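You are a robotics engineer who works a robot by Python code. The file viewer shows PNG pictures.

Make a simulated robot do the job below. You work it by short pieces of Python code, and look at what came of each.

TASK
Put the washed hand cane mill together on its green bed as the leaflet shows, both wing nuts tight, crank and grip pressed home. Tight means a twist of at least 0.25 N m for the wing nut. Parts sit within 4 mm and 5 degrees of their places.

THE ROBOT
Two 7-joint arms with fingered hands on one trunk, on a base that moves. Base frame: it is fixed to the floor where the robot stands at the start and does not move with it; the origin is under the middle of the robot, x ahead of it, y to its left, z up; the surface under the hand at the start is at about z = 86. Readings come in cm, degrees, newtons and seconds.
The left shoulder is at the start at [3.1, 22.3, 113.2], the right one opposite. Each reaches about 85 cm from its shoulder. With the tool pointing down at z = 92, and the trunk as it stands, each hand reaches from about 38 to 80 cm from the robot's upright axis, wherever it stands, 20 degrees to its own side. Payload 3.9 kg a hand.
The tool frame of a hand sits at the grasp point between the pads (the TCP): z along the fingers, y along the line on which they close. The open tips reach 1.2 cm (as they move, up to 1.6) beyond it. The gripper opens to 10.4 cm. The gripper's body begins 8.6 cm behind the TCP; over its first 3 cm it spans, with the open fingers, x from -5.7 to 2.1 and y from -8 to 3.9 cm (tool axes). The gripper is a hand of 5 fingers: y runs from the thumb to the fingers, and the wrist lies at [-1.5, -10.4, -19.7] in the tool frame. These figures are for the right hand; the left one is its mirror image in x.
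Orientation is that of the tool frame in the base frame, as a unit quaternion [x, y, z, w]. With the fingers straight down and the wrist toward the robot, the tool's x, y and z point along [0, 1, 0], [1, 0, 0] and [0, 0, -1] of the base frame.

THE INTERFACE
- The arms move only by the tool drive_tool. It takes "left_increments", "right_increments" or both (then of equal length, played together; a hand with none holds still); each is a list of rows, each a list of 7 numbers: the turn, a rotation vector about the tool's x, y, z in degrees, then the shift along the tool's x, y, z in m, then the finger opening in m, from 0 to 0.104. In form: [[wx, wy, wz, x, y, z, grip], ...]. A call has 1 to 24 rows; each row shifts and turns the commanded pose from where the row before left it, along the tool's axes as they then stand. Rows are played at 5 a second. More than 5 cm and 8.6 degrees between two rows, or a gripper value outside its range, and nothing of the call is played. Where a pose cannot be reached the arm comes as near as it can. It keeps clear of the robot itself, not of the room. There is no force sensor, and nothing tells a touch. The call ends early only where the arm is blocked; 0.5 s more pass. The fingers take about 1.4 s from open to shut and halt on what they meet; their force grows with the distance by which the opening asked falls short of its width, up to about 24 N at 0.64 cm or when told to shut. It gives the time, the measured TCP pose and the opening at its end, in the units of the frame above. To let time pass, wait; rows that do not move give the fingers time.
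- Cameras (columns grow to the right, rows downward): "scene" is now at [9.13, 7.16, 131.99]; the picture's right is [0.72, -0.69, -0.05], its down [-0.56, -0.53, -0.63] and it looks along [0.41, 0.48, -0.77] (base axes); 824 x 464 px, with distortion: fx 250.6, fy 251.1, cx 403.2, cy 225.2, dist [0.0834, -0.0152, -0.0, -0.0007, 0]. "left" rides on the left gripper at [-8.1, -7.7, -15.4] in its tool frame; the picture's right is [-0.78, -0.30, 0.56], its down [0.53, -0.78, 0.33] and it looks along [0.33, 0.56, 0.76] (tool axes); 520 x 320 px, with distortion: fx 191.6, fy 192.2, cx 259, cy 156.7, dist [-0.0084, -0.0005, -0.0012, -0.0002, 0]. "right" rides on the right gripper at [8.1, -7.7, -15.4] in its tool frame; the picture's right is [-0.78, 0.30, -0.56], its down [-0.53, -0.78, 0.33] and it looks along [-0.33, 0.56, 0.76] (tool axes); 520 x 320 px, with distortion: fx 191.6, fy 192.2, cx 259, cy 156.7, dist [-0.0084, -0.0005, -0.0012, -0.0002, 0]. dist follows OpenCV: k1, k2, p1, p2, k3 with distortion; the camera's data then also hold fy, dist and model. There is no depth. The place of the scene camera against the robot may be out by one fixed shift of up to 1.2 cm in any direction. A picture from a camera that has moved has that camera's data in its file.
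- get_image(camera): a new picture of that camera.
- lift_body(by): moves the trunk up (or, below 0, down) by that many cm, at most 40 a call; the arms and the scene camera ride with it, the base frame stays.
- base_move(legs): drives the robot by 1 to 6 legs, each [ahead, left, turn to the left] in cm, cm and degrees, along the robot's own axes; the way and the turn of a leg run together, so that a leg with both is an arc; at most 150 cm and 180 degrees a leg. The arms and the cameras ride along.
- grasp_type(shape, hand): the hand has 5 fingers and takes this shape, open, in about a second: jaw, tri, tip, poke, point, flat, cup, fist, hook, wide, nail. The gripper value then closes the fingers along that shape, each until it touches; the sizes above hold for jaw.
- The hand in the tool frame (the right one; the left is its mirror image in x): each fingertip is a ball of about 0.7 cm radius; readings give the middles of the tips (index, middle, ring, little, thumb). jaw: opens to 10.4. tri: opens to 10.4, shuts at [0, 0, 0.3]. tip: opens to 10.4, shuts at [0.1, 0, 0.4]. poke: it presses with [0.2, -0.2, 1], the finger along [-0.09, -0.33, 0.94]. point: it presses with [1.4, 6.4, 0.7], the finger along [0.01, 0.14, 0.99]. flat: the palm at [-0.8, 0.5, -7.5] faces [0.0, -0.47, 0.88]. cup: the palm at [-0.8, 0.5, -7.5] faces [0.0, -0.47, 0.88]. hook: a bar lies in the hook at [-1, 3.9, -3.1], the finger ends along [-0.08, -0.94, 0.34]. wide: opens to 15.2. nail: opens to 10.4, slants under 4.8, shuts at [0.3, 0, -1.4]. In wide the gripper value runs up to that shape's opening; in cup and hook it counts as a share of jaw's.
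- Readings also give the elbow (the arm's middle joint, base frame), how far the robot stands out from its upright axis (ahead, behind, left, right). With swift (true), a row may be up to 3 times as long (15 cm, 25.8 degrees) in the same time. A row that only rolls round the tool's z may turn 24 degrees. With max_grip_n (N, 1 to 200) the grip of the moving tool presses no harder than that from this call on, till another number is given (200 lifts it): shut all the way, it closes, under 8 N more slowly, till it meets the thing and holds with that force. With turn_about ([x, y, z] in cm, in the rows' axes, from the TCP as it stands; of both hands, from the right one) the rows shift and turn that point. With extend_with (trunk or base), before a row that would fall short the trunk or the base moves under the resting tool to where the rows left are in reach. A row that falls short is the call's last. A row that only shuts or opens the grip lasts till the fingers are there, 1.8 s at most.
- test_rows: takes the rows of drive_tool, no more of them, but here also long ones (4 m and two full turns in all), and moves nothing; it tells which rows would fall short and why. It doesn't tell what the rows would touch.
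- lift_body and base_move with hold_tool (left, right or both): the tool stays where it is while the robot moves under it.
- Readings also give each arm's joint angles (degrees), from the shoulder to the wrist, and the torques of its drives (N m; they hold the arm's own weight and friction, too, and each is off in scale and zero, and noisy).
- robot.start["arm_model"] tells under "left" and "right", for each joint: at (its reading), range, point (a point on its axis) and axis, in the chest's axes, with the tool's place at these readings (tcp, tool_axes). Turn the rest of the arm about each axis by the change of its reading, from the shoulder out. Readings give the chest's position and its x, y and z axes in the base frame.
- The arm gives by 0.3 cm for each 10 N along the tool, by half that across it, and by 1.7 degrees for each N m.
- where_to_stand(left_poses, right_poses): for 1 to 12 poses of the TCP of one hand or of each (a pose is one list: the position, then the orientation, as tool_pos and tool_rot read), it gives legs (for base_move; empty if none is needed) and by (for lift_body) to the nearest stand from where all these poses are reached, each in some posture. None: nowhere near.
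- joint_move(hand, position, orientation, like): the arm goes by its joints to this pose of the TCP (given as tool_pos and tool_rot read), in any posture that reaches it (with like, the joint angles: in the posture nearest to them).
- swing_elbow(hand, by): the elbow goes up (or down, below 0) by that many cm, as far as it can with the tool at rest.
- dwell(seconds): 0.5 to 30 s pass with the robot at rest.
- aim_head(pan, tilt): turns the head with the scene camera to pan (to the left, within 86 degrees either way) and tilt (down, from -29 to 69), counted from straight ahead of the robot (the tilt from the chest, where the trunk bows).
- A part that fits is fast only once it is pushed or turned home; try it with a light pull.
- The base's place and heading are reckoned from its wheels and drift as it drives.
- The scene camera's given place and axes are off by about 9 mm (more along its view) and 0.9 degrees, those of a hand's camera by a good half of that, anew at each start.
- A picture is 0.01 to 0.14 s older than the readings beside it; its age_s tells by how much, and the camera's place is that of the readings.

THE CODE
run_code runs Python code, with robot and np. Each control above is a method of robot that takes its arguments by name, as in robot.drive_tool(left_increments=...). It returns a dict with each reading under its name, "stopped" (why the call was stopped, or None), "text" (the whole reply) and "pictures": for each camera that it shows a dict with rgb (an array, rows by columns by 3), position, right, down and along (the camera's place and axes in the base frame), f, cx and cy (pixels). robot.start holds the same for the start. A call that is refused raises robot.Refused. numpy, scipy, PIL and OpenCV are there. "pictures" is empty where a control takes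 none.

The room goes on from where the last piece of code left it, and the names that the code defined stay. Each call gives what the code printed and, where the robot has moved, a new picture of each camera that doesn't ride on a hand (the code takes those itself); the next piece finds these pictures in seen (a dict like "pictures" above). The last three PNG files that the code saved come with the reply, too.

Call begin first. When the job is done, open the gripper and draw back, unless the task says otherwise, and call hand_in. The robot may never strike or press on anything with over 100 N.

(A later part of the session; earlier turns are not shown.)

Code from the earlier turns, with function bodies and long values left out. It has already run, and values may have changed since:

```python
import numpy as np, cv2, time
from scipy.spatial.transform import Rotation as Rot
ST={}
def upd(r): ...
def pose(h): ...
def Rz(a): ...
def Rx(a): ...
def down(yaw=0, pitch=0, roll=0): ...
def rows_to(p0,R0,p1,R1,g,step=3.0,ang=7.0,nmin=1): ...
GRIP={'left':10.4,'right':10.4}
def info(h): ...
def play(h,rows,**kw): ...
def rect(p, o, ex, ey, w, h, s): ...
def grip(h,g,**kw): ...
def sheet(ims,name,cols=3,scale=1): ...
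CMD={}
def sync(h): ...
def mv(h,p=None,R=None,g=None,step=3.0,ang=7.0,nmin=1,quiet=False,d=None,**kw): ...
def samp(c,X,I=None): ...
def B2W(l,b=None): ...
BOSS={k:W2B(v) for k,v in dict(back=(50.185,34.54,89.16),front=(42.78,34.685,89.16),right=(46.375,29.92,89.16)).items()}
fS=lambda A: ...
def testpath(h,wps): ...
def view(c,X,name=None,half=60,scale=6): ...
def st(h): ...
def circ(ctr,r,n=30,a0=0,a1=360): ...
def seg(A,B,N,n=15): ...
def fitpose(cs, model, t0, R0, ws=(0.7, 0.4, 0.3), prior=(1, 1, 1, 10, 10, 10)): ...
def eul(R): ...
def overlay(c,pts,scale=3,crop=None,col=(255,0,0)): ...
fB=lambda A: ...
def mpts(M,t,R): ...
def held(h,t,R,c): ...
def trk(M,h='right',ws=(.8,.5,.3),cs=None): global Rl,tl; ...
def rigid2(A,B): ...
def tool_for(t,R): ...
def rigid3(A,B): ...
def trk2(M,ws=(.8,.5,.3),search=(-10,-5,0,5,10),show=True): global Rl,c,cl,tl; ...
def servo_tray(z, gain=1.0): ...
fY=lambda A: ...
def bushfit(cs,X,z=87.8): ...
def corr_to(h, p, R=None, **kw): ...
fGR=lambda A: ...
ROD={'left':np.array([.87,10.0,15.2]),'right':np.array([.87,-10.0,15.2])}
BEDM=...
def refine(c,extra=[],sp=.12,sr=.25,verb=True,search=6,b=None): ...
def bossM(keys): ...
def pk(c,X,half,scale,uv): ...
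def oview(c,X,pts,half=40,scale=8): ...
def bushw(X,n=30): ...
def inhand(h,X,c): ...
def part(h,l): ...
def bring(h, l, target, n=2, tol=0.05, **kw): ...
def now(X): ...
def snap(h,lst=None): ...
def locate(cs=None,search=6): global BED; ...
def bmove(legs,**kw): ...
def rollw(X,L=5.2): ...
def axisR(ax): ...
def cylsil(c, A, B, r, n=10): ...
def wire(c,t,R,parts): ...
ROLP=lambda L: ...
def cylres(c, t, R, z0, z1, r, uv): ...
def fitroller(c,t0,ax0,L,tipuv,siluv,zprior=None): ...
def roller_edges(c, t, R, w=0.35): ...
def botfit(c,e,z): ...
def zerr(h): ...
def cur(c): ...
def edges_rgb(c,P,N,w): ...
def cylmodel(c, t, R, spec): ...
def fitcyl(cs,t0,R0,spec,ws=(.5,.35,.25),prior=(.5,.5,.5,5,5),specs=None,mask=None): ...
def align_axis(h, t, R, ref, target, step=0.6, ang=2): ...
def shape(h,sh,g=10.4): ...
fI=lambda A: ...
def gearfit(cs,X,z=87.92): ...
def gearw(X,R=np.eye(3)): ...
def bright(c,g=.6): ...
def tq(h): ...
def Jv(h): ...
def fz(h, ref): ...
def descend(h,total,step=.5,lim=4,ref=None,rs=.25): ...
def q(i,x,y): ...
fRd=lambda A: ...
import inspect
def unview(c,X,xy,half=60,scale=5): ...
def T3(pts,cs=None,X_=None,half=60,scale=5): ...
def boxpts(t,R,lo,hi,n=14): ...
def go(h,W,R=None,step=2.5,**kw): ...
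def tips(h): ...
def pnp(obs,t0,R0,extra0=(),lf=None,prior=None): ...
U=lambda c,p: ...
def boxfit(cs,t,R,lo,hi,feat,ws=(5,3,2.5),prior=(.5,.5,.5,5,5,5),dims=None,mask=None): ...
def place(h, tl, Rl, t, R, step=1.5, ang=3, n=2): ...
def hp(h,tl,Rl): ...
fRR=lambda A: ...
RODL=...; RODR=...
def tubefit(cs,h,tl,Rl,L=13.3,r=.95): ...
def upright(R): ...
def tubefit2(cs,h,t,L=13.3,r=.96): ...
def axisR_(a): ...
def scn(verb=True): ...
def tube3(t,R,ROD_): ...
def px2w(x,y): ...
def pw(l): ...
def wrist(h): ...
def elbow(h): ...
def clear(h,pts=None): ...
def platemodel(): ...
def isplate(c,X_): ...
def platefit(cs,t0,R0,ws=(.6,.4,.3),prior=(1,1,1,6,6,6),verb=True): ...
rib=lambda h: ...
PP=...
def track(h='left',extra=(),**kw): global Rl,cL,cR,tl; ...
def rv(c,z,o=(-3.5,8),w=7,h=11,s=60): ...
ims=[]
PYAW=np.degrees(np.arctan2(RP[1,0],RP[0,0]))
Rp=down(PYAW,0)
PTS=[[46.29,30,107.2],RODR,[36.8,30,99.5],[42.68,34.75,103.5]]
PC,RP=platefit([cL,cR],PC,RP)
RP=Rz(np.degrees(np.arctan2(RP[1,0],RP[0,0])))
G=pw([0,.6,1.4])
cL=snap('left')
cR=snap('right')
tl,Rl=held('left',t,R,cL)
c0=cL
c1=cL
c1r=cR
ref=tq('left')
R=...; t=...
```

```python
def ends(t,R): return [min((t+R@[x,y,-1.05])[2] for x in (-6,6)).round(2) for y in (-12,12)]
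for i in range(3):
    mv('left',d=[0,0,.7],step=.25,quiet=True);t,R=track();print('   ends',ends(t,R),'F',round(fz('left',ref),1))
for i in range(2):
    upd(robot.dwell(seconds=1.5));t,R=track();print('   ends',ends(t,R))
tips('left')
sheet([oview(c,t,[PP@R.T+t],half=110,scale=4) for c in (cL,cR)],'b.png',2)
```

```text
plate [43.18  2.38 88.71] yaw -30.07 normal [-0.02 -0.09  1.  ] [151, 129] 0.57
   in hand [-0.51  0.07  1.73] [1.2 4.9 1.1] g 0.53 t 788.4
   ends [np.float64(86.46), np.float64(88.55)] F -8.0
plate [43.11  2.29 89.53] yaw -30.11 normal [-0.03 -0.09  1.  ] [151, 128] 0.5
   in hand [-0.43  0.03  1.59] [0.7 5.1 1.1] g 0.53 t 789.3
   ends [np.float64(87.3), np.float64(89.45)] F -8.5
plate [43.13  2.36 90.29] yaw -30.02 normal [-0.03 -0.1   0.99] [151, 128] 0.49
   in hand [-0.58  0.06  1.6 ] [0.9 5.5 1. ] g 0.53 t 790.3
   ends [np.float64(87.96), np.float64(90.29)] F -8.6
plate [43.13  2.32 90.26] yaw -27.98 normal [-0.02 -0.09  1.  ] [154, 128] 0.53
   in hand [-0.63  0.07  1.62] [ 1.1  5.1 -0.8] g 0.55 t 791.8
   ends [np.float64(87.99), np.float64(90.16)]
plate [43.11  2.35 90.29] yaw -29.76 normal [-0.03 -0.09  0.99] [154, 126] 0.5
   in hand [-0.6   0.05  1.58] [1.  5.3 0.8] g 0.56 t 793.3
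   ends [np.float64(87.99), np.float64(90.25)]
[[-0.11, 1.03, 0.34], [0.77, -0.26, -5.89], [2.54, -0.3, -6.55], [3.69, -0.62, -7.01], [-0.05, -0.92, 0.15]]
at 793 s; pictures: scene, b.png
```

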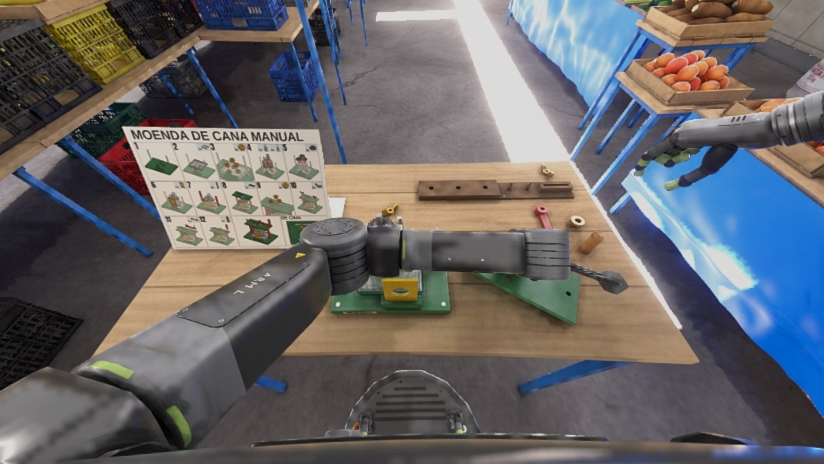

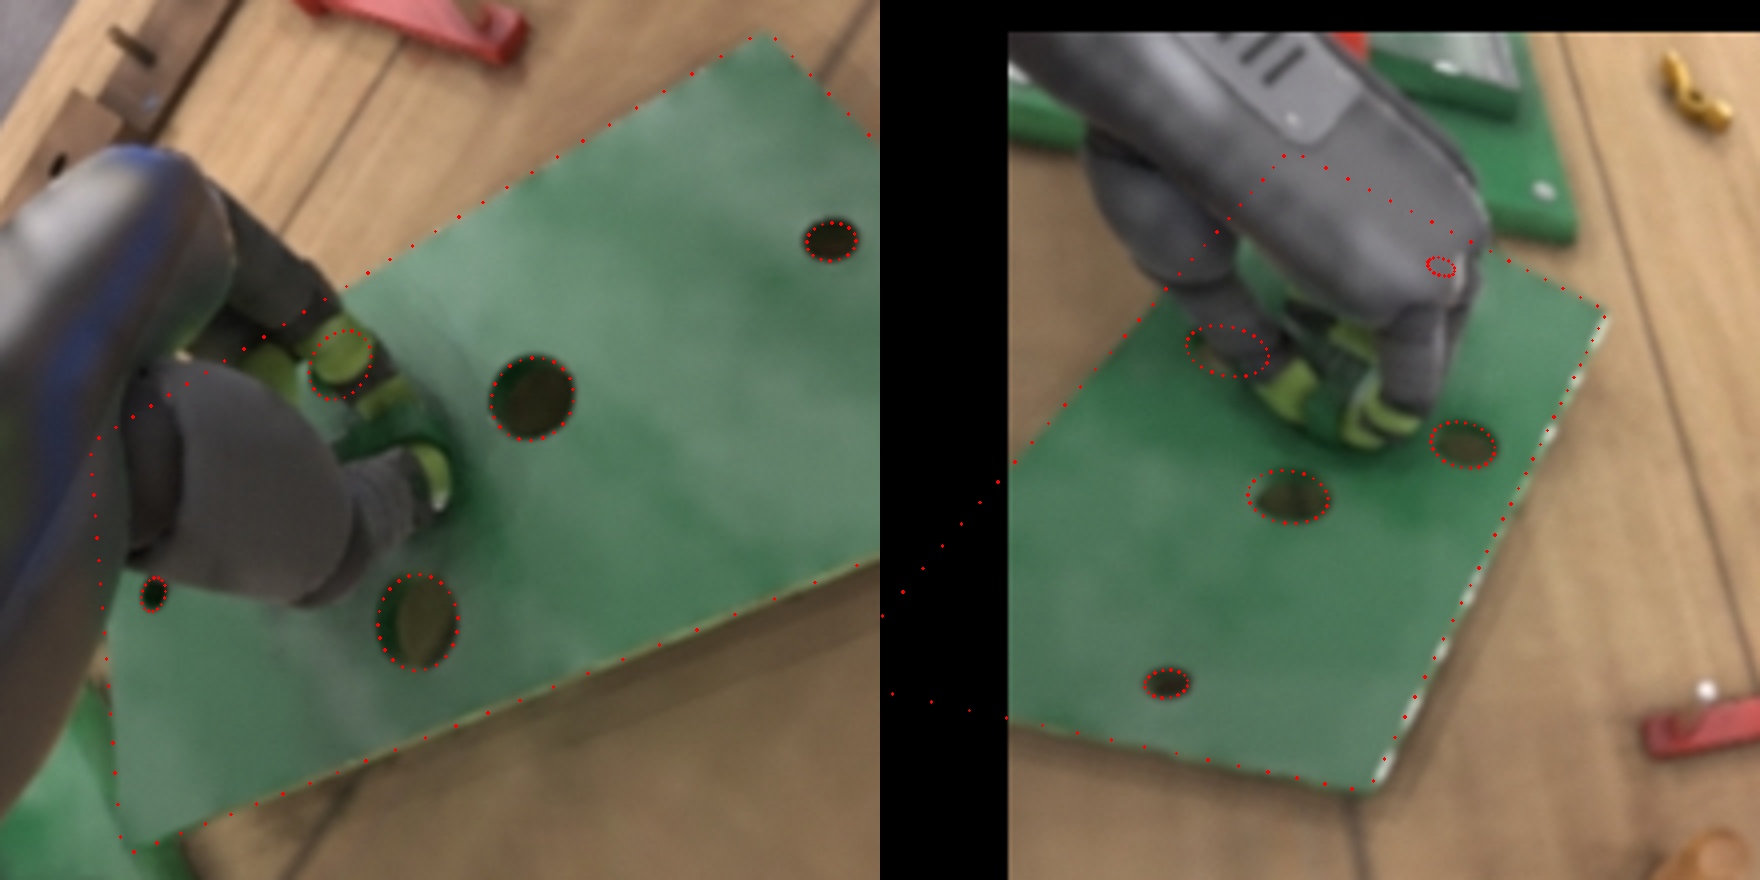

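```python
p,Rh=CMD['left'];dR=upright(R)@R.T
mv('left',p,dR@Rh,ang=1.2)
t,R=track()
for i in range(2):
    upd(robot.dwell(seconds=1.2));t,R=track();print('   ends',ends(t,R))
tips('left')
```

```text
left p=[43.29  2.83 91.82] yaw,pitch,roll=[-28.8   1.   -5.5] g=0.56 q=[58.8, -13.0, -88.7, 82.5, 25.4, -73.7, 70.2] elbow=[ 36.  42. 110.] err [-0.11 -0.01 -0.12] [0.  0.2 0.1]
plate [43.06  2.29 90.25] yaw -30.17 normal [-0.   -0.03  1.  ] [151, 128] 0.7
   in hand [-0.44  0.03  1.62] [1.8 6.9 1.3] g 0.56 t 794.5
plate [43.08  2.3  90.25] yaw -30.39 normal [-0.   -0.03  1.  ] [152, 130] 0.64
   in hand [-0.41  0.03  1.62] [1.8 6.8 1.5] g 0.56 t 795.7
   ends [np.float64(88.87), np.float64(89.41)]
plate [43.05  2.3  90.25] yaw -30.58 normal [-0.01 -0.02  1.  ] [152, 131] 0.63
   in hand [-0.43  0.01  1.61] [1.5 6.7 1.7] g 0.56 t 796.9
   ends [np.float64(88.92), np.float64(89.4)]
[[-0.11, 1.03, 0.34], [0.77, -0.26, -5.89], [2.54, -0.3, -6.55], [3.69, -0.62, -7.01], [-0.05, -0.92, 0.15]]
at 797 s; pictures: scene
```

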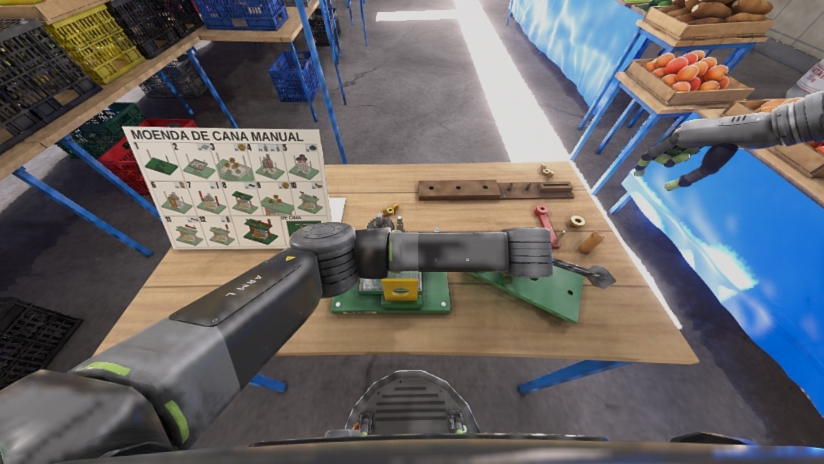

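```python
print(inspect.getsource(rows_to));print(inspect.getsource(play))
def smooth(h,p,R=None,n=22,g=None,**kw):
    p0,R0=CMD[h];R=R0 if R is None else R;p=np.array(p,float)
    if g is not None:GRIP[h]=g
    rv_=Rot.from_matrix(R@R0.T).as_rotvec();s=np.linspace(0,1,n+1);s=s-np.sin(2*np.pi*s)/(2*np.pi)*.85
    rows=[]
    for a,b in zip(s[:-1],s[1:]):
        rows+=rows_to(p0+a*(p-p0),Rot.from_rotvec(a*rv_).as_matrix()@R0,p0+b*(p-p0),Rot.from_rotvec(b*rv_).as_matrix()@R0,GRIP[h],4.9,8.5,1)
    r=play(h,rows,**kw);CMD[h]=(p,R)
    if r['stopped'] or 'short' in r['text']:
        print('!!',r['stopped'],r['text'][-400:]);sync(h);raise RuntimeError('stopped')
    print(info(h))
p,Rh=CMD['left'];Rfin=Rz(-.94+30.4)@Rh
print(testpath('left',[([44,4,112],Rh),([46.35,33,112],Rfin),([46.35,33,103.5],Rfin)]))
smooth('left',[44,4,112],Rh,n=22)
t,R=track();print('   ends',ends(t,R));tips('left')
sheet([cL,cR],'a.png',2,1.7)
```

```text
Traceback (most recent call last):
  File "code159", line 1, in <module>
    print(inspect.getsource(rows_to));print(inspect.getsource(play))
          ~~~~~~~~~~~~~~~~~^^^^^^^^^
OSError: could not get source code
at 797 s; pictures: none, as the robot has not moved
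```

```python
def smooth(h,p,R=None,n=22,g=None,**kw):
    p0,R0=CMD[h];R=R0 if R is None else R;p=np.array(p,float)
    if g is not None:GRIP[h]=g
    rv_=Rot.from_matrix(R@R0.T).as_rotvec();s=np.linspace(0,1,n+1);s=s-np.sin(2*np.pi*s)/(2*np.pi)*.85
    rows=[]
    for a,b in zip(s[:-1],s[1:]):
        rows+=list(rows_to(p0+a*(p-p0),Rot.from_rotvec(a*rv_).as_matrix()@R0,p0+b*(p-p0),Rot.from_rotvec(b*rv_).as_matrix()@R0,GRIP[h],4.9,8.5,1))
    assert len(rows)==n,(len(rows),rows[:2])
    r=play(h,rows,**kw);CMD[h]=(p,R)
    if r['stopped'] or 'short' in r['text']:
        print('!!',r['stopped'],r['text'][-400:]);sync(h);raise RuntimeError('stopped')
    print(info(h))
p,Rh=CMD['left'];Rfin=Rz(-.94+30.4)@Rh
assert testpath('left',[([44,4,112],Rh),([46.35,33,112],Rfin),([46.35,33,103.5],Rfin)])
smooth('left',[44,4,112],Rh,n=22)
t,R=track();print('   ends',ends(t,R));tips('left')
sheet([cL,cR],'a.png',2,1.7)
```

```text
5 every row is in reach
left p=[ 43.87   3.85 112.09] yaw,pitch,roll=[-29.    1.1  -5.5] g=0.47 q=[97.0, -11.5, -87.1, 90.3, 60.9, -76.1, 78.5] elbow=[ 40.  43. 131.]
plate [ 43.59   3.3  110.44] yaw -29.97 normal [-0.08 -0.09  0.99] [150, 10] 0.55
   in hand [-0.46 -0.01  1.7 ] [-0.3 12.1  1. ] g 0.47 t 801.7
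   ends [np.float64(107.87), np.float64(110.64)]
[[-0.15, 0.87, 0.43], [0.78, -0.3, -5.9], [2.54, -0.3, -6.55], [3.69, -0.62, -7.01], [-0.13, -0.91, 0.36]]
at 802 s; pictures: scene, a.png
```

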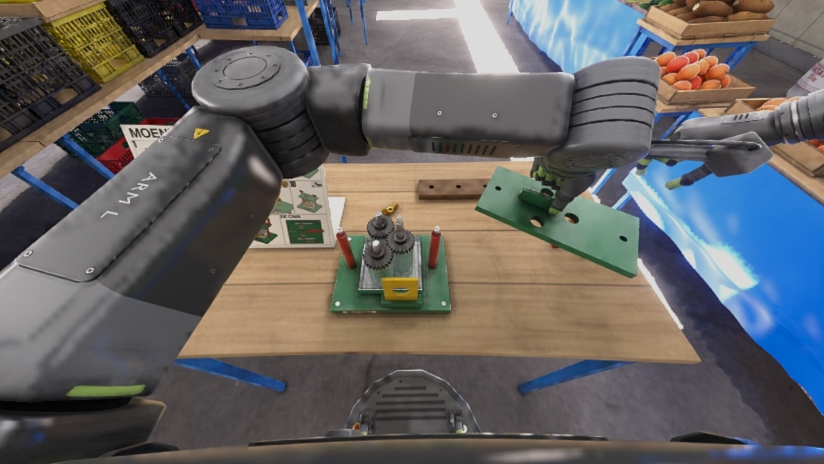

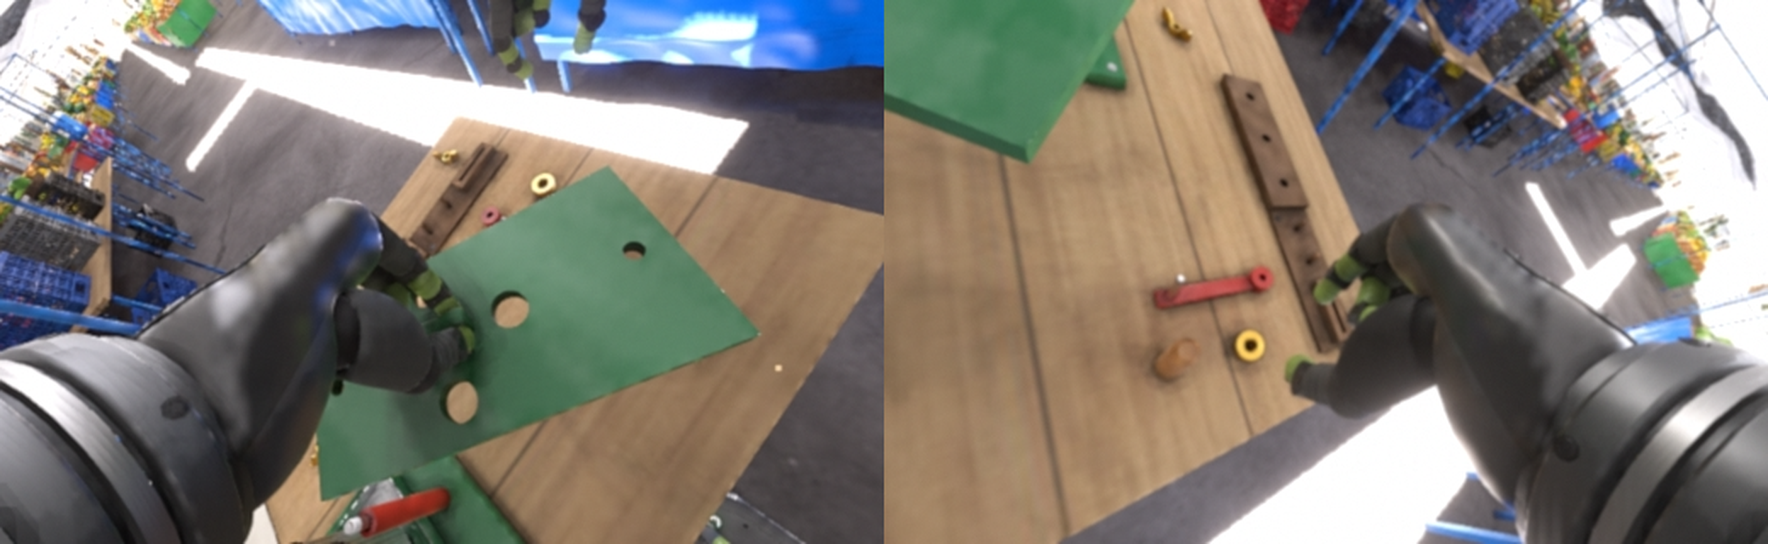

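```python
p,Rh=CMD['left'];Rfin=Rz(-.94+29.97)@Rh
cen=(RODL+RODR)/2
pt=np.r_[cen[:2],110.4]-Rfin@tl
WR=[([58,-8,110],down(65,30)),([59,9,109],down(75,45))]
print(testpath('right',WR))
smooth('left',pt,Rfin,n=24)
go('right',WR,step=4.5)
t,R=track();print('   ends',ends(t,R));tips('left');print(cR['position'].round(1))
sheet([oview(c,t,[PP@R.T+t],half=110,scale=4) for c in (cL,cR)],'b.png',2)
```

```text
4 every row is in reach
True
left p=[ 46.32  33.16 112.14] yaw,pitch,roll=[-0.1  1.1 -5.4] g=0.47 q=[97.7, 32.5, -86.7, 129.2, 61.2, -91.0, 97.3] elbow=[ 37.  67. 130.]
4 every row is in reach
right p=[ 58.7    8.87 109.12] yaw,pitch,roll=[74.7 45.   0.6] g=3.56 q=[50.5, 55.1, -48.9, 81.4, 146.2, -58.0, -80.7] elbow=[ 25. -19. 115.]
plate [ 46.38  32.71 110.34] yaw -2.07 normal [ 0.01 -0.14  0.99] [145, 66] 0.42
   in hand [-0.22  0.1   1.72] [ 1.6 13.2  1.9] g 0.47 t 810.5
   ends [np.float64(107.6), np.float64(110.87)]
[[-0.15, 0.87, 0.43], [0.78, -0.3, -5.9], [2.54, -0.3, -6.55], [3.69, -0.62, -7.01], [0.03, -1.03, 0.31]]
[ 47.3  -5.1 115. ]
at 810 s; pictures: scene, b.png
```

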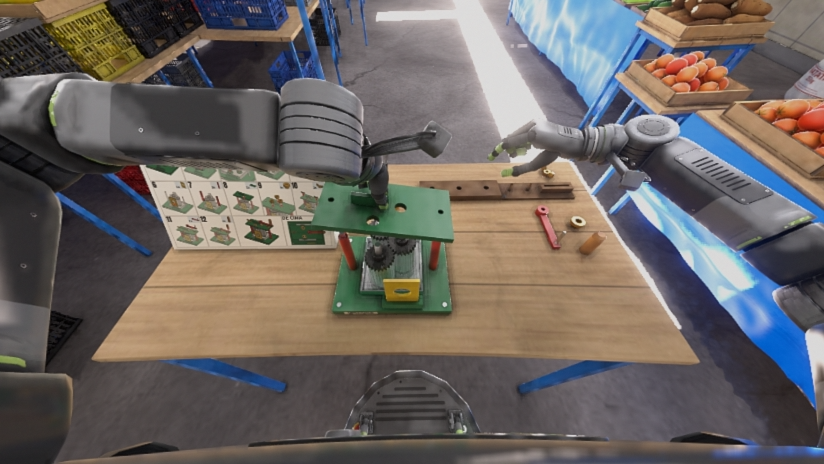

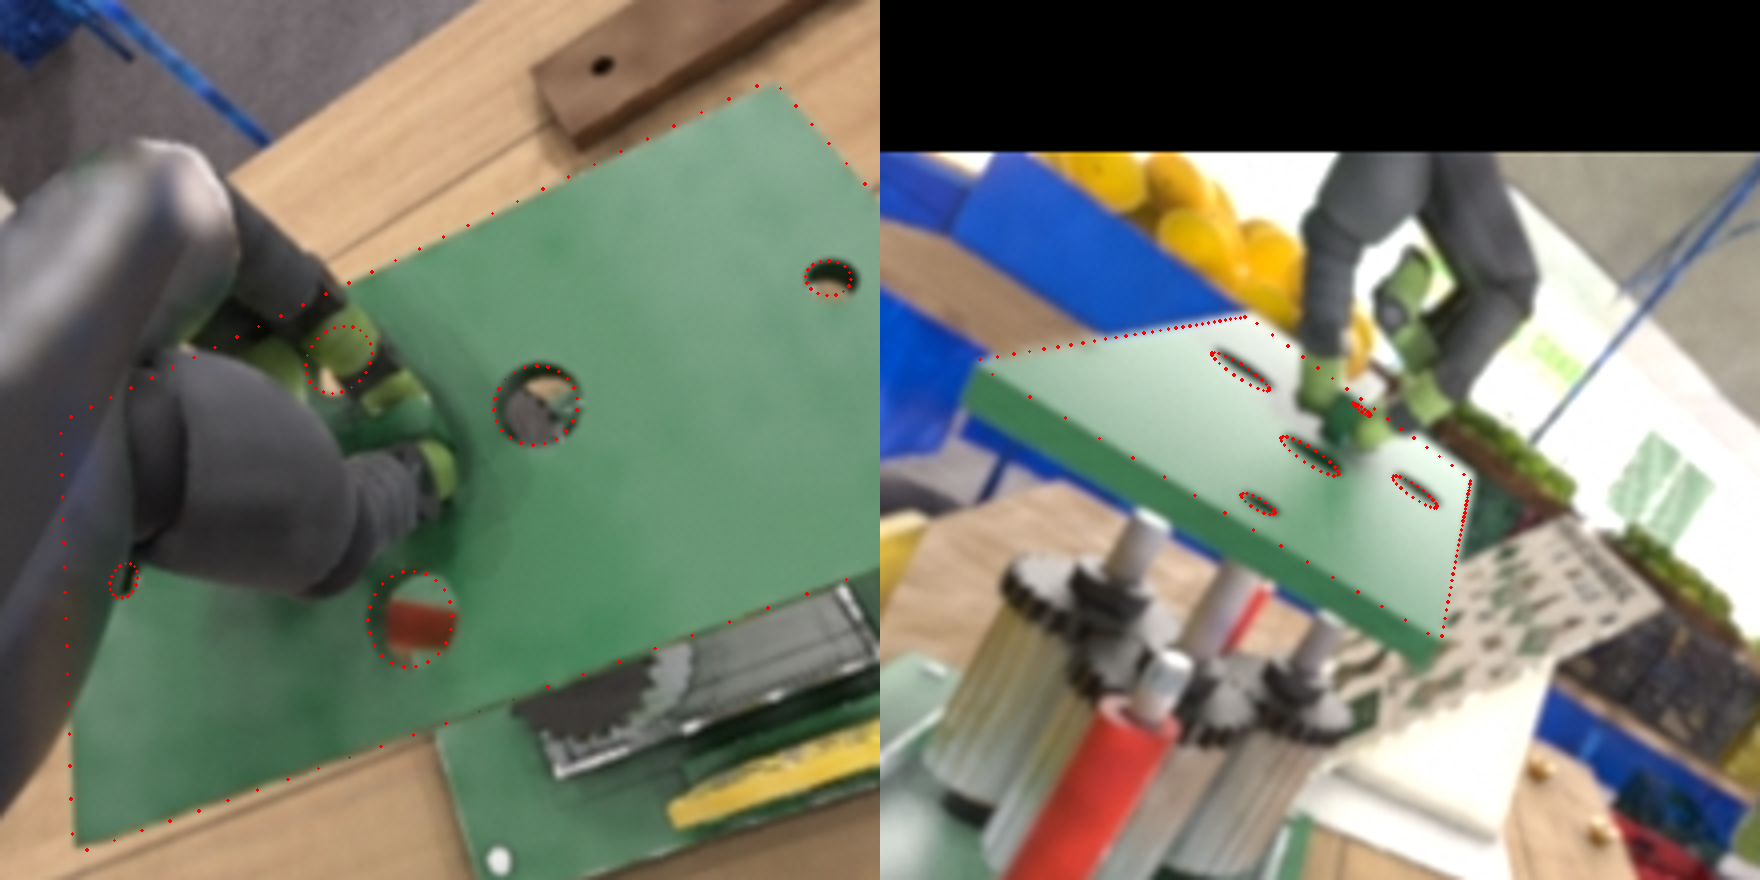

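```python
RODL,RODR=B2W(ROD['left']),B2W(ROD['right']);cen=(RODL+RODR)/2
def yawof(R): return np.degrees(np.arctan2(R[1,0],R[0,0]))
def millwire(c):
    return np.concatenate([wire(c,RODR,np.eye(3),[(-2.2,0,.48)]),wire(c,RODL,np.eye(3),[(-2.2,0,.48)])]+[wire(c,np.r_[B2W(BOSS[k])[:2],0],np.eye(3),[(101,103.5,.6)] if k!='right' else [(101,105.2,.6),(105.2,107.2,.45)]) for k in BOSS])
def holes(t,R):
    a=t+R@[0,-10,-1.05];b=t+R@[0,10,-1.05];c_=t+R@[0,-2.52,-1.05]
    print('   right hole-rod',(a-RODR).round(2),' left',(b-RODL).round(2),' big',(c_-np.r_[B2W(BOSS['right'])[:2],107.2]).round(2))
    return a-RODR,b-RODL
dr,dl=holes(t,R)
p,Rh=CMD['left'];dy=-.94-yawof(R);m=(dr+dl)/2
smooth('left',p-[m[0],m[1],1.0],Rz(dy)@Rh,n=8)
t,R=track();holes(t,R)
cS=scn()
sheet([oview(c,cen+[0,-3,2],[PP@R.T+t,millwire(c)],half=100,scale=3) for c in (cL,cR,cS)],'b.png',3)
```

```text
right hole-rod [-0.17  0.44  4.73]  left [0.24 0.24 7.46]  big [-0.01  0.36  1.75]
left p=[ 46.32  32.76 111.01] yaw,pitch,roll=[ 1.4  1.3 -5.3] g=0.47 q=[96.2, 31.0, -88.2, 129.4, 58.5, -91.9, 100.3] elbow=[ 37.  66. 130.]
plate [ 46.46  32.33 109.28] yaw -1.09 normal [ 0.01 -0.12  0.99] [144, 70] 0.45
   in hand [-0.27  0.09  1.77] [ 1.8 12.3  2.5] g 0.47 t 812.4
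   right hole-rod [0.08 0.02 3.81]  left [ 0.14 -0.13  6.25]  big [ 0.11 -0.04  0.72]
 refine scene 2 screws [-0.05  0.24 -0.66  1.37  0.43 -0.93] res [0.2 0.2]
at 812 s; pictures: scene, b.png
```

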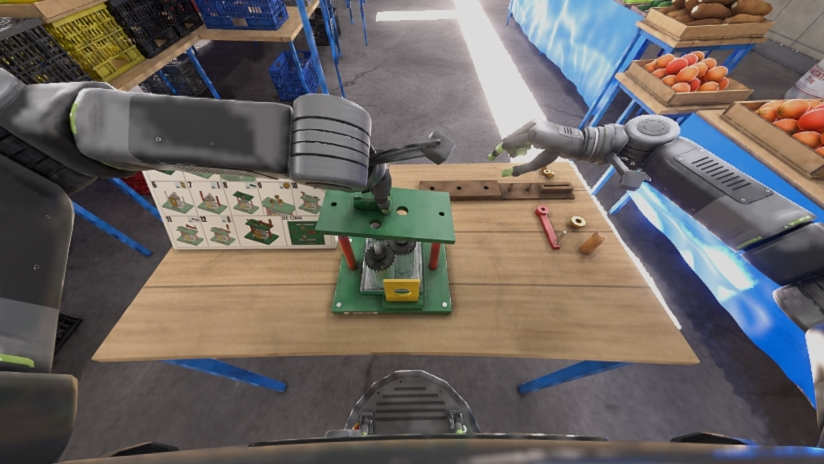

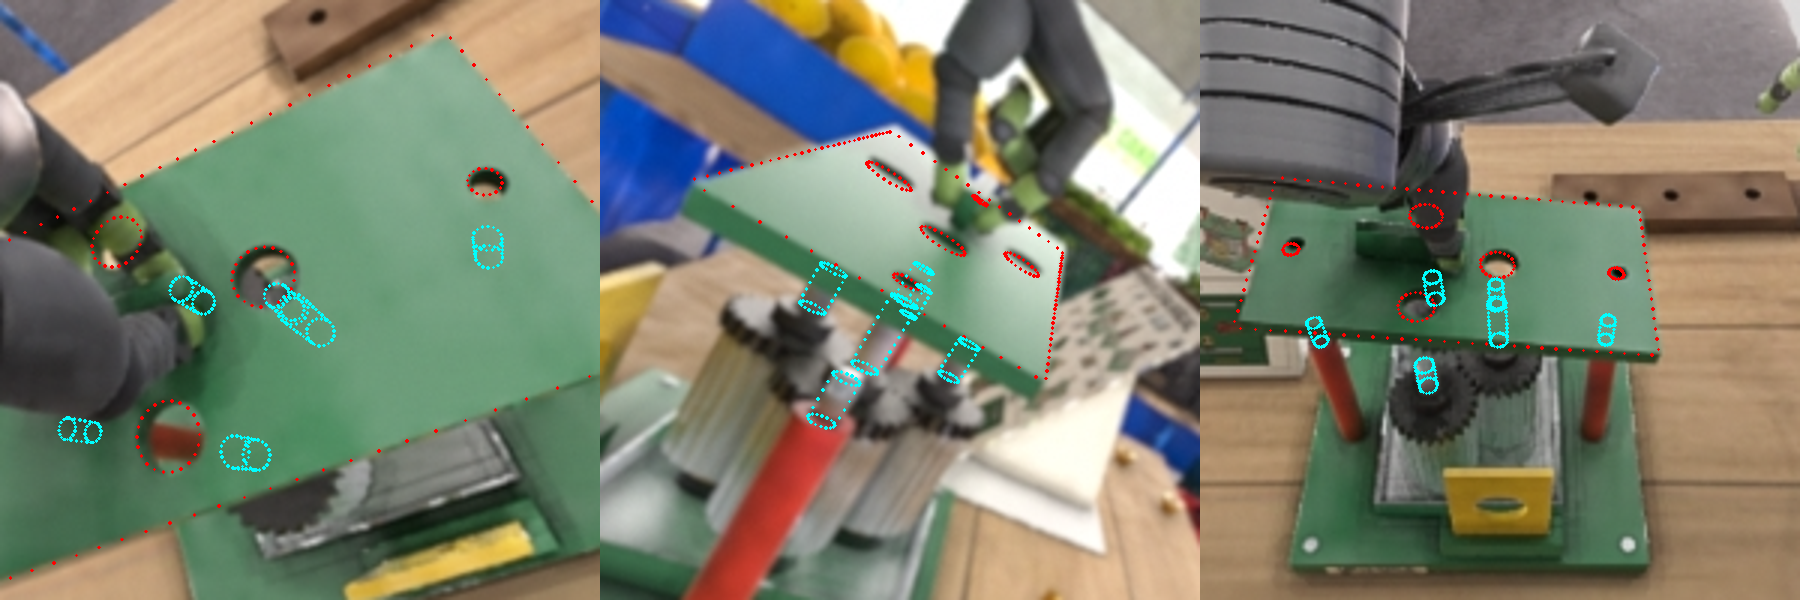

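```python
def platego(t,R,tt,Rt,n=8):
    # move the hand so that the plate goes from (t,R) to (tt,Rt)
    p,Rh=pose('left');pc,Rc=CMD['left'];dR=Rt@R.T
    smooth('left',pc+(tt+dR@(p-t))-p,dR@Rc,n=n)
Rt=Rz(-.94)@Rx(2.0)
tt=np.r_[cen[:2],106.8];tt[:2]-=(Rt@[0,0,-1.05])[:2]
dR=Rt@R.T;print(testpath('left',[(CMD['left'][0]-[0,0,2.5],dR@CMD['left'][1]),(CMD['left'][0]-[0,0,8],dR@CMD['left'][1])]))
ref=tq('left')
platego(t,R,tt,Rt,n=12)
t,R=track();holes(t,R);print('F',fz('left',ref))
cS=scn()
sheet([oview(c,cen+[0,-3,2],[PP@R.T+t,millwire(c)],half=75,scale=4) for c in (cL,cR,cS)]+[oview(c,cen+[0,-3,2],[],half=75,scale=4) for c in (cL,cR,cS)],'b.png',3)
```

```text
2 every row is in reach
True
left p=[ 46.17  33.23 108.5 ] yaw,pitch,roll=[  1.4   1.4 -10.4] g=0.46 q=[91.2, 35.2, -89.4, 132.1, 52.0, -86.9, 102.3] elbow=[ 36.  68. 127.]
plate [ 46.23  32.56 106.6 ] yaw -2.34 normal [ 0.01 -0.06  1.  ] [141, 61] 0.54
   in hand [-0.32  0.01  1.99] [ 2.3 13.5  3.6] g 0.46 t 815.1
   right hole-rod [-0.37  0.13  1.81]  left [0.13 0.08 2.9 ]  big [-0.17  0.11 -1.78]
F -0.4261413450841046
 refine scene 2 screws [-0.25  0.65 -0.64  0.96  0.24 -0.9 ] res [0.2 0.3]
at 815 s; pictures: scene, b.png
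```

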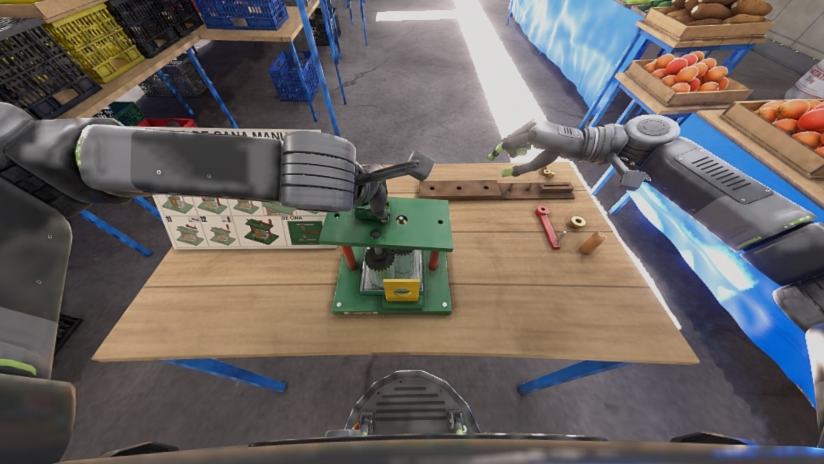

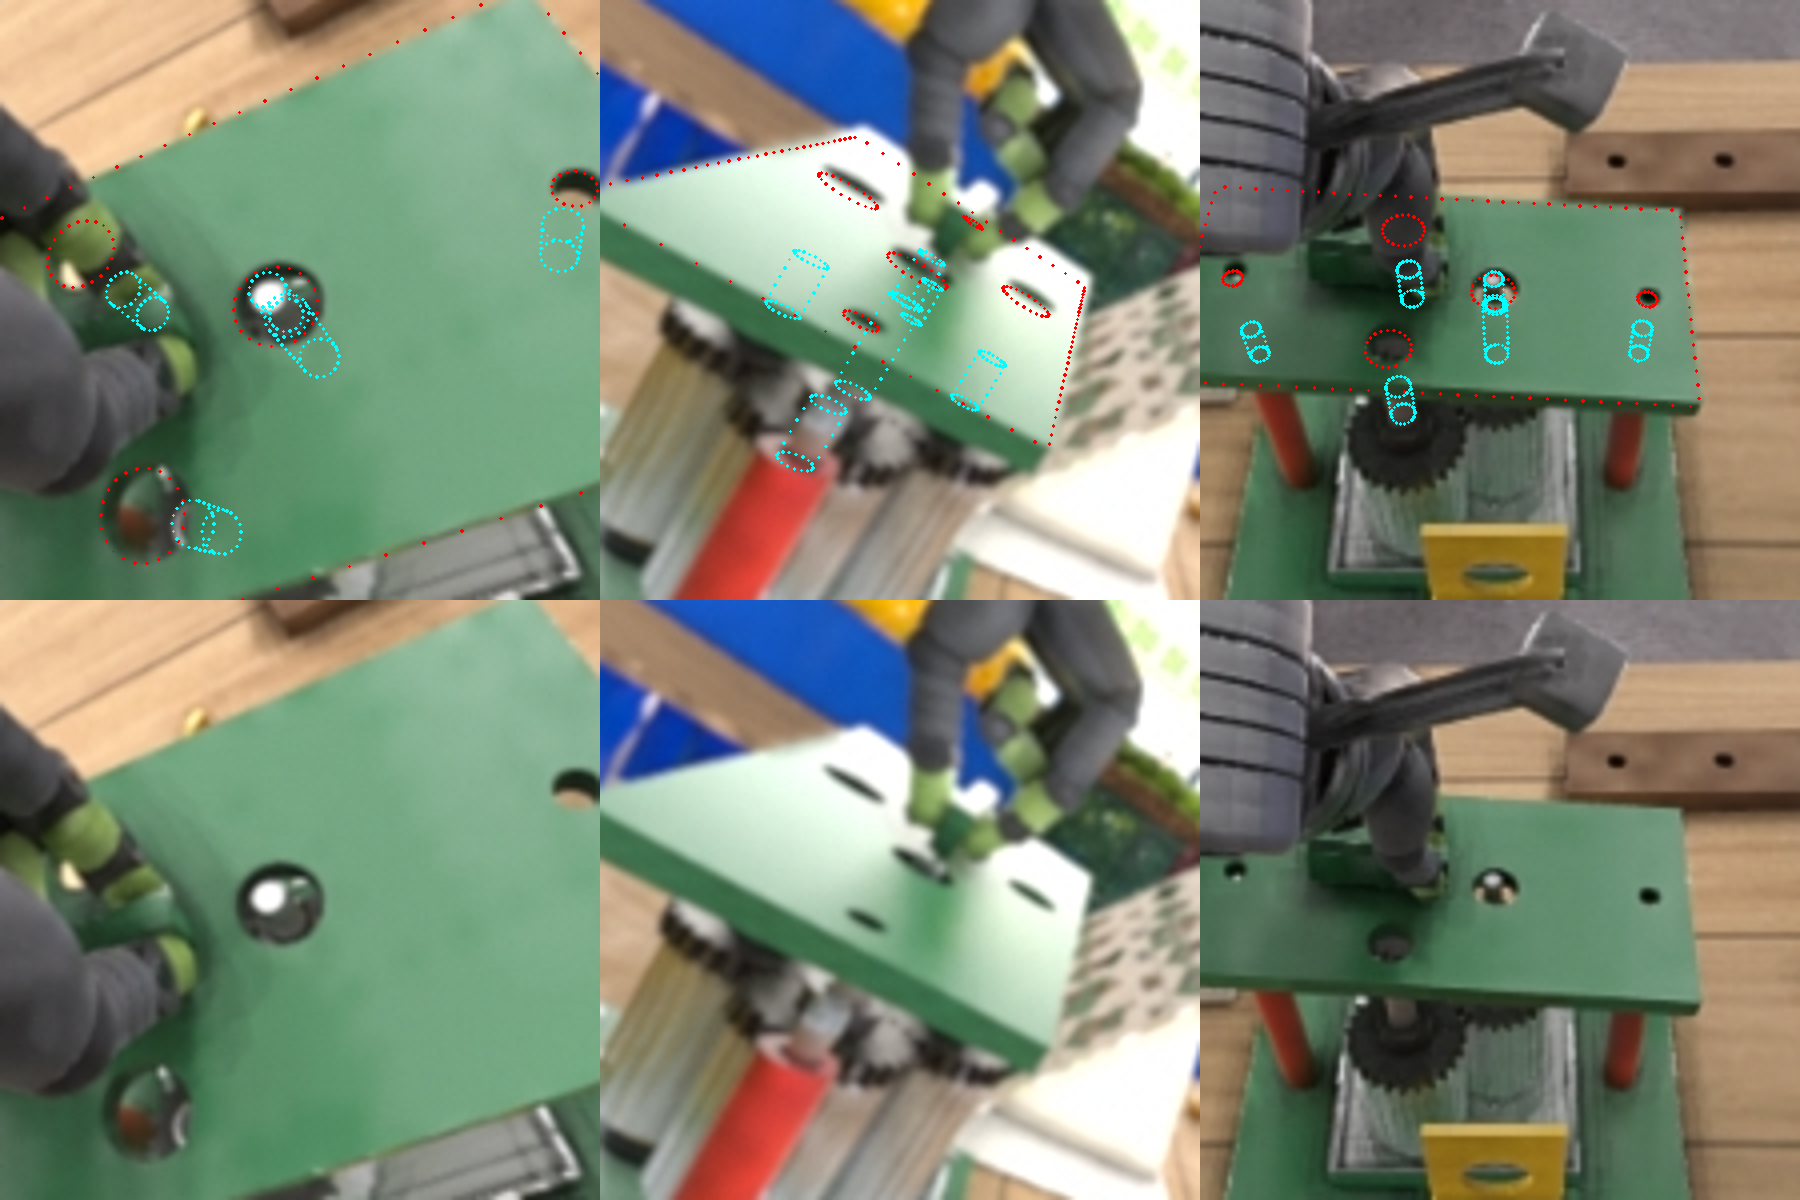

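```python
_isplate=isplate
def isplate(c,X_):
    if c['h']=='right':
        A=c['rgb'].astype('f');r_,g_,b_=[samp(c,X_[:,None,:],A[...,i].copy())[:,0] for i in range(3)]
        return _isplate(c,X_)|((g_>170)&(g_>=r_-3)&(b_>.85*r_))
    return _isplate(c,X_)
cLr=refine(cL,BEDM)
for cs in ([cL],[cLr],[cR],[cS],[cL,cR],[cL,cR,cS]):
    t2,R2=platefit(cs,t+[0,0,.1],R,ws=(.5,.35,.25,.2));holes(t2,R2)
t,R=t2,R2
sheet([oview(c,cen+[0,-6,2],[PP@R.T+t,millwire(c)],half=50,scale=6) for c in (cL,cR,cS)],'b.png',3)
```

```text
refine left 2 screws [ 0.09 -0.01  0.02  0.21  0.41  0.22] res [0.1 0.2]
plate [ 46.28  32.49 106.54] yaw -2.11 normal [ 0.01 -0.07  1.  ] [141] 0.51
   right hole-rod [-0.29  0.07  1.62]  left [0.14 0.01 2.96]  big [-0.12  0.05 -1.87]
plate [ 46.31  32.47 106.56] yaw -2.05 normal [ 0.01 -0.07  1.  ] [141] 0.46
   right hole-rod [-0.24  0.07  1.57]  left [0.16 0.   3.06]  big [-0.08  0.04 -1.87]
plate [ 46.32  32.39 106.92] yaw -2.09 normal [ 0.   -0.07  1.  ] [174] 0.19
   right hole-rod [-0.23 -0.02  1.95]  left [ 0.17 -0.08  3.39]  big [-0.07 -0.04 -1.51]
plate [ 46.51  32.44 106.69] yaw -2.45 normal [ 0.01 -0.07  1.  ] [148] 0.2
   right hole-rod [-0.12  0.03  1.74]  left [ 0.42 -0.04  3.15]  big [ 0.09  0.   -1.73]
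plate [ 46.27  32.56 106.85] yaw -2.12 normal [ 0.01 -0.07  1.  ] [119, 175] 0.32
   right hole-rod [-0.29  0.15  1.86]  left [0.13 0.09 3.35]  big [-0.12  0.12 -1.58]
plate [ 46.29  32.46 106.89] yaw -2.17 normal [ 0.01 -0.07  1.  ] [110, 174, 147] 0.31
   right hole-rod [-0.29  0.06  1.89]  left [ 0.16 -0.01  3.39]  big [-0.11  0.03 -1.55]
at 815 s; pictures: b.png
```

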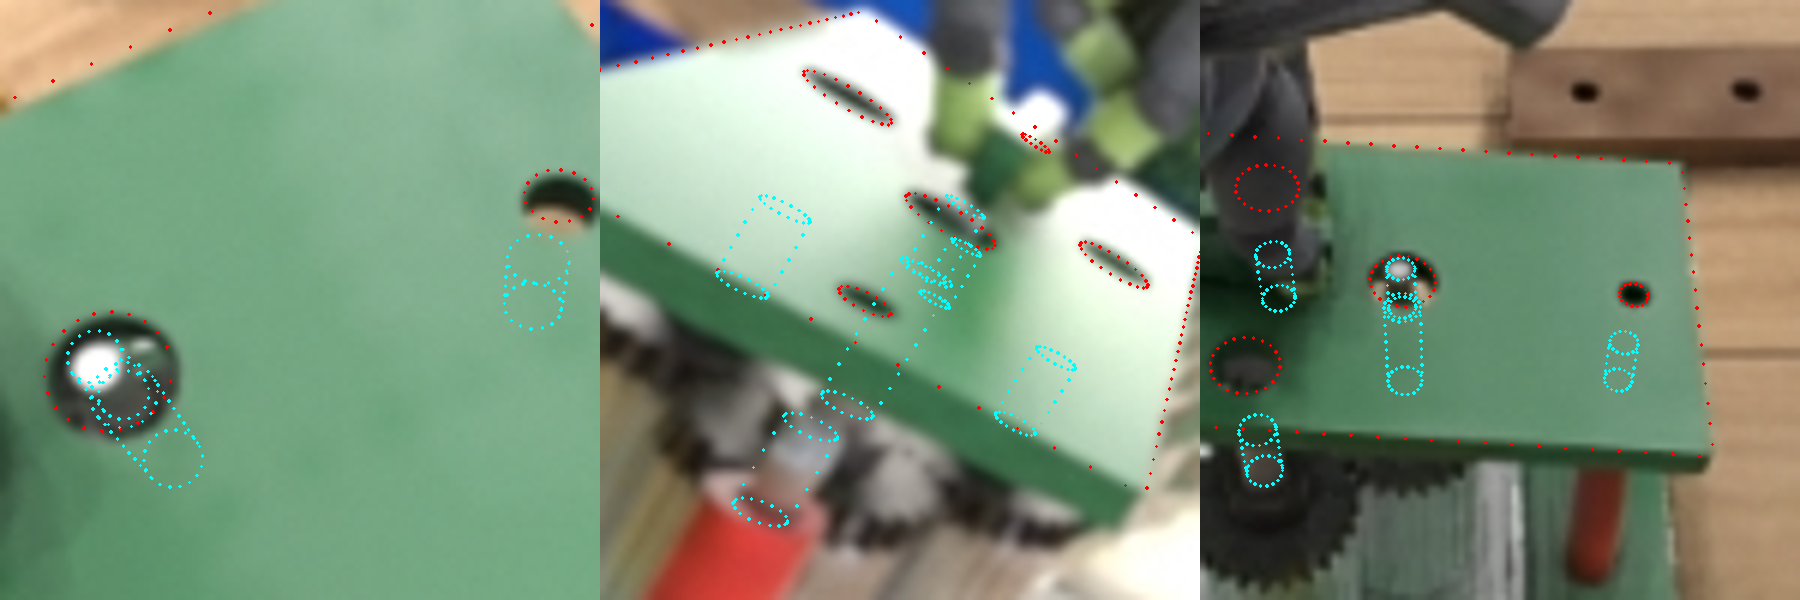

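```python
def track3():
    global tl,Rl,cL,cR,cS
    cL=snap('left');cR=snap('right');cS=scn(False)
    t,R=cL['tp']+cL['tR']@tl,cL['tR']@Rl
    t,R=platefit([cL,cR,cS],t,R,ws=(.7,.45,.3,.2),verb=False);tl,Rl=held('left',t,R,cL)
    t2,R2=platefit([cR],t,R,ws=(.3,.2));holes(t2,R2)
    print('all: yaw',yawof(R).round(2),'normal',R[:,2].round(3),'in hand',tl.round(2),'g',ST['left_grip_width']);holes(t,R)
    return t,R
tl,Rl=held('left',t,R,cL)
Rt=Rz(-.94-yawof(R))@R
tt=RODR+[.05,0,.55]-Rt@[0,-10,-1.05]
platego(t,R,tt,Rt,n=8)
t,R=track3()
sheet([oview(c,cen+[0,-6,1],[],half=50,scale=6) for c in (cL,cR,cS)]+[oview(c,cen+[0,-6,1],[PP@R.T+t,millwire(c)],half=50,scale=6) for c in (cL,cR,cS)],'b.png',3)
```

```text
left p=[ 46.29  33.17 107.15] yaw,pitch,roll=[  2.5   1.1 -10.7] g=0.46 q=[89.4, 34.9, -90.5, 131.9, 49.5, -86.9, 103.7] elbow=[ 36.  68. 126.]
plate [ 46.51  32.26 105.65] yaw 0.18 normal [ 0.01 -0.08  1.  ] [176] 0.27
   right hole-rod [ 0.36 -0.14  0.56]  left [-0.03 -0.2   2.24]  big [ 0.22 -0.16 -2.81]
all: yaw 0.38 normal [ 0.   -0.08  1.  ] in hand [-0.37  0.06  1.7 ] g 0.46
   right hole-rod [0.3  0.1  0.46]  left [-0.16  0.03  2.14]  big [ 0.14  0.07 -2.91]
at 817 s; pictures: scene, b.png
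```

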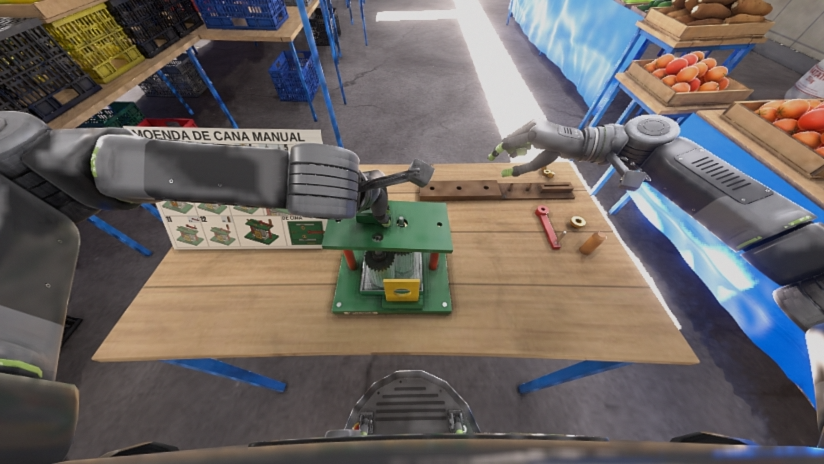

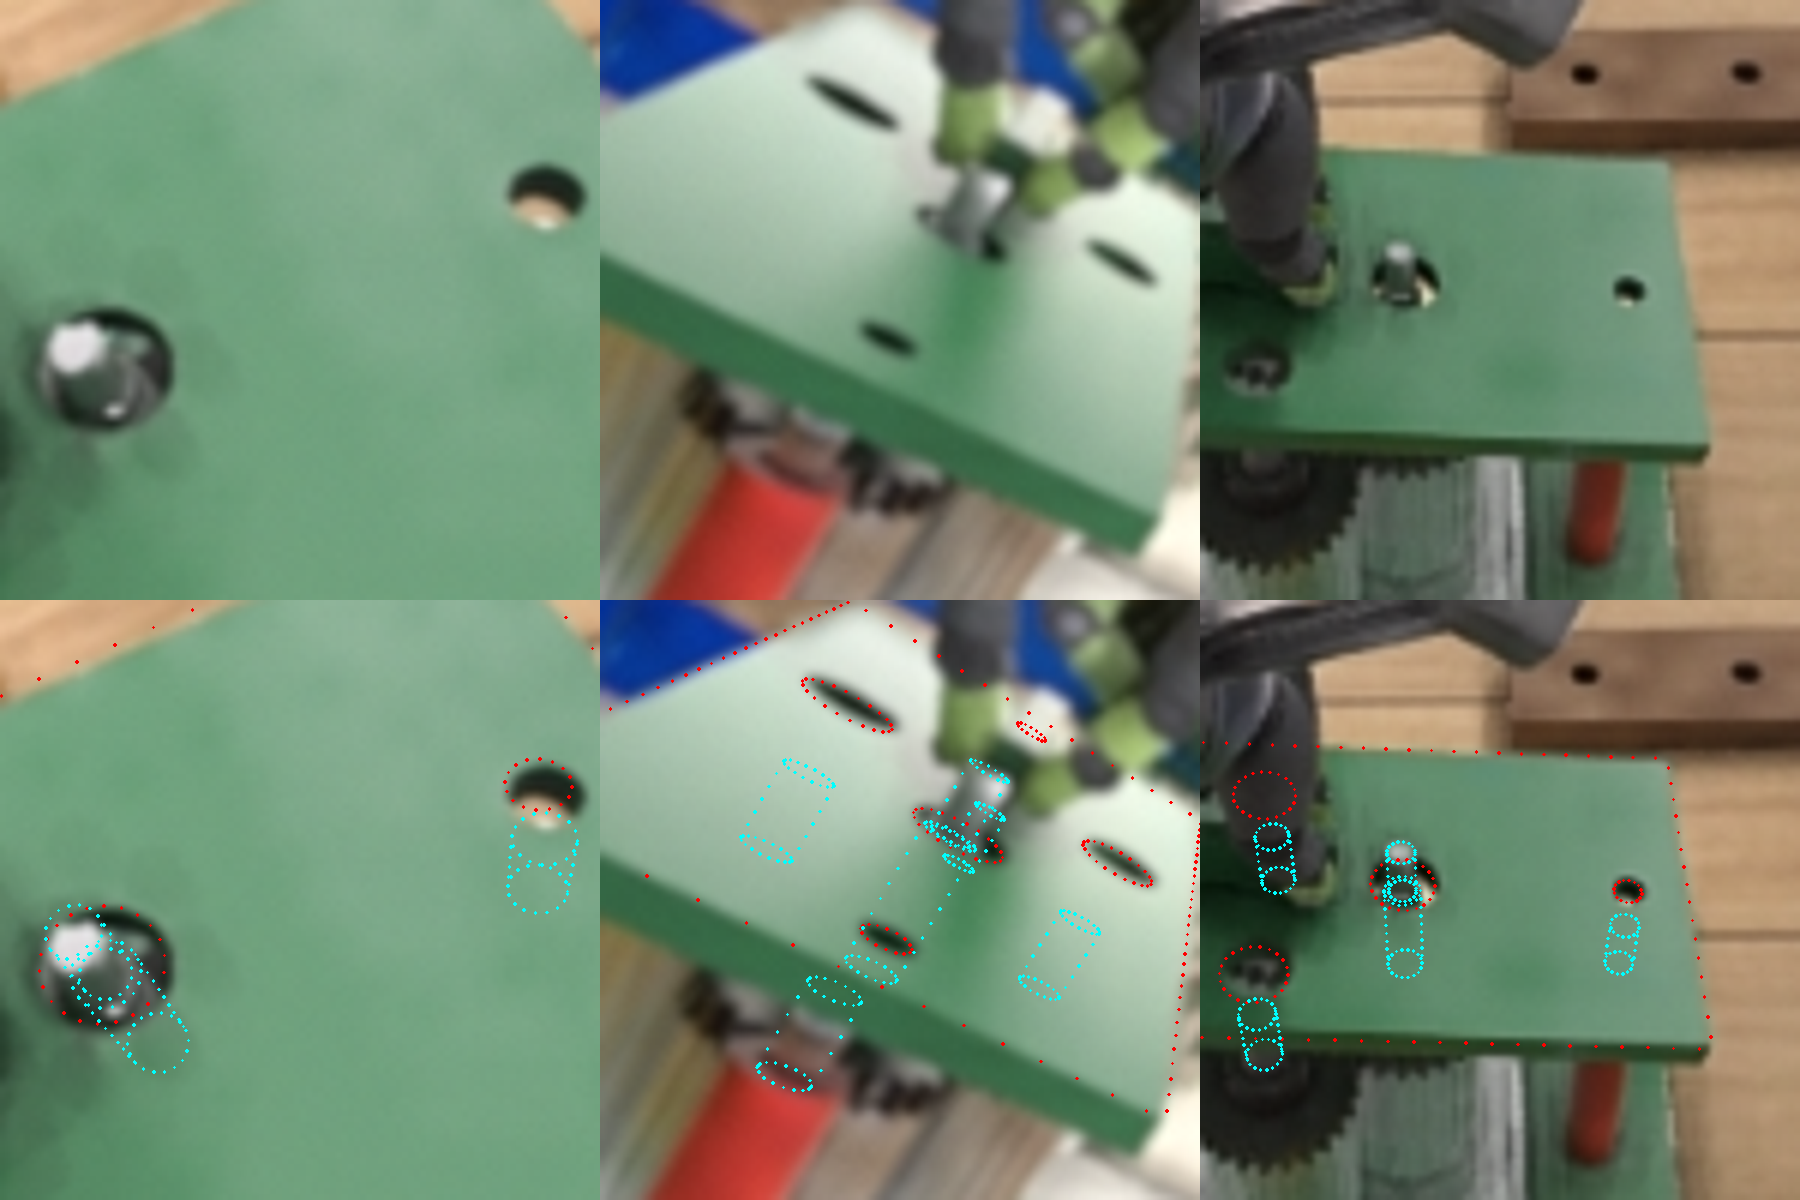

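```python
for i in range(4):
    c=snap('right');t2,R2=platefit([c],t,R,ws=(.6,.4,.25));holes(t2,R2)
    if i<3: upd(robot.dwell(seconds=.5))
```

```text
plate [ 46.51  32.27 105.68] yaw 0.08 normal [ 0.   -0.09  1.  ] [178] 0.29
   right hole-rod [ 0.35 -0.12  0.56]  left [-0.01 -0.19  2.31]  big [ 0.23 -0.15 -2.79]
plate [ 46.48  32.25 105.7 ] yaw -0.14 normal [ 0.   -0.09  1.  ] [171] 0.26
   right hole-rod [ 0.27 -0.14  0.6 ]  left [-0.01 -0.21  2.31]  big [ 0.18 -0.17 -2.76]
plate [ 46.47  32.39 105.67] yaw -0.11 normal [ 0.01 -0.09  1.  ] [181] 0.27
   right hole-rod [ 0.26 -0.    0.57]  left [-0.02 -0.07  2.27]  big [ 0.17 -0.03 -2.79]
plate [ 46.47  32.32 105.7 ] yaw -0.19 normal [ 0.01 -0.08  1.  ] [177] 0.28
   right hole-rod [ 0.25 -0.08  0.61]  left [-0.01 -0.15  2.28]  big [ 0.16 -0.11 -2.76]
at 819 s; pictures: scene
```

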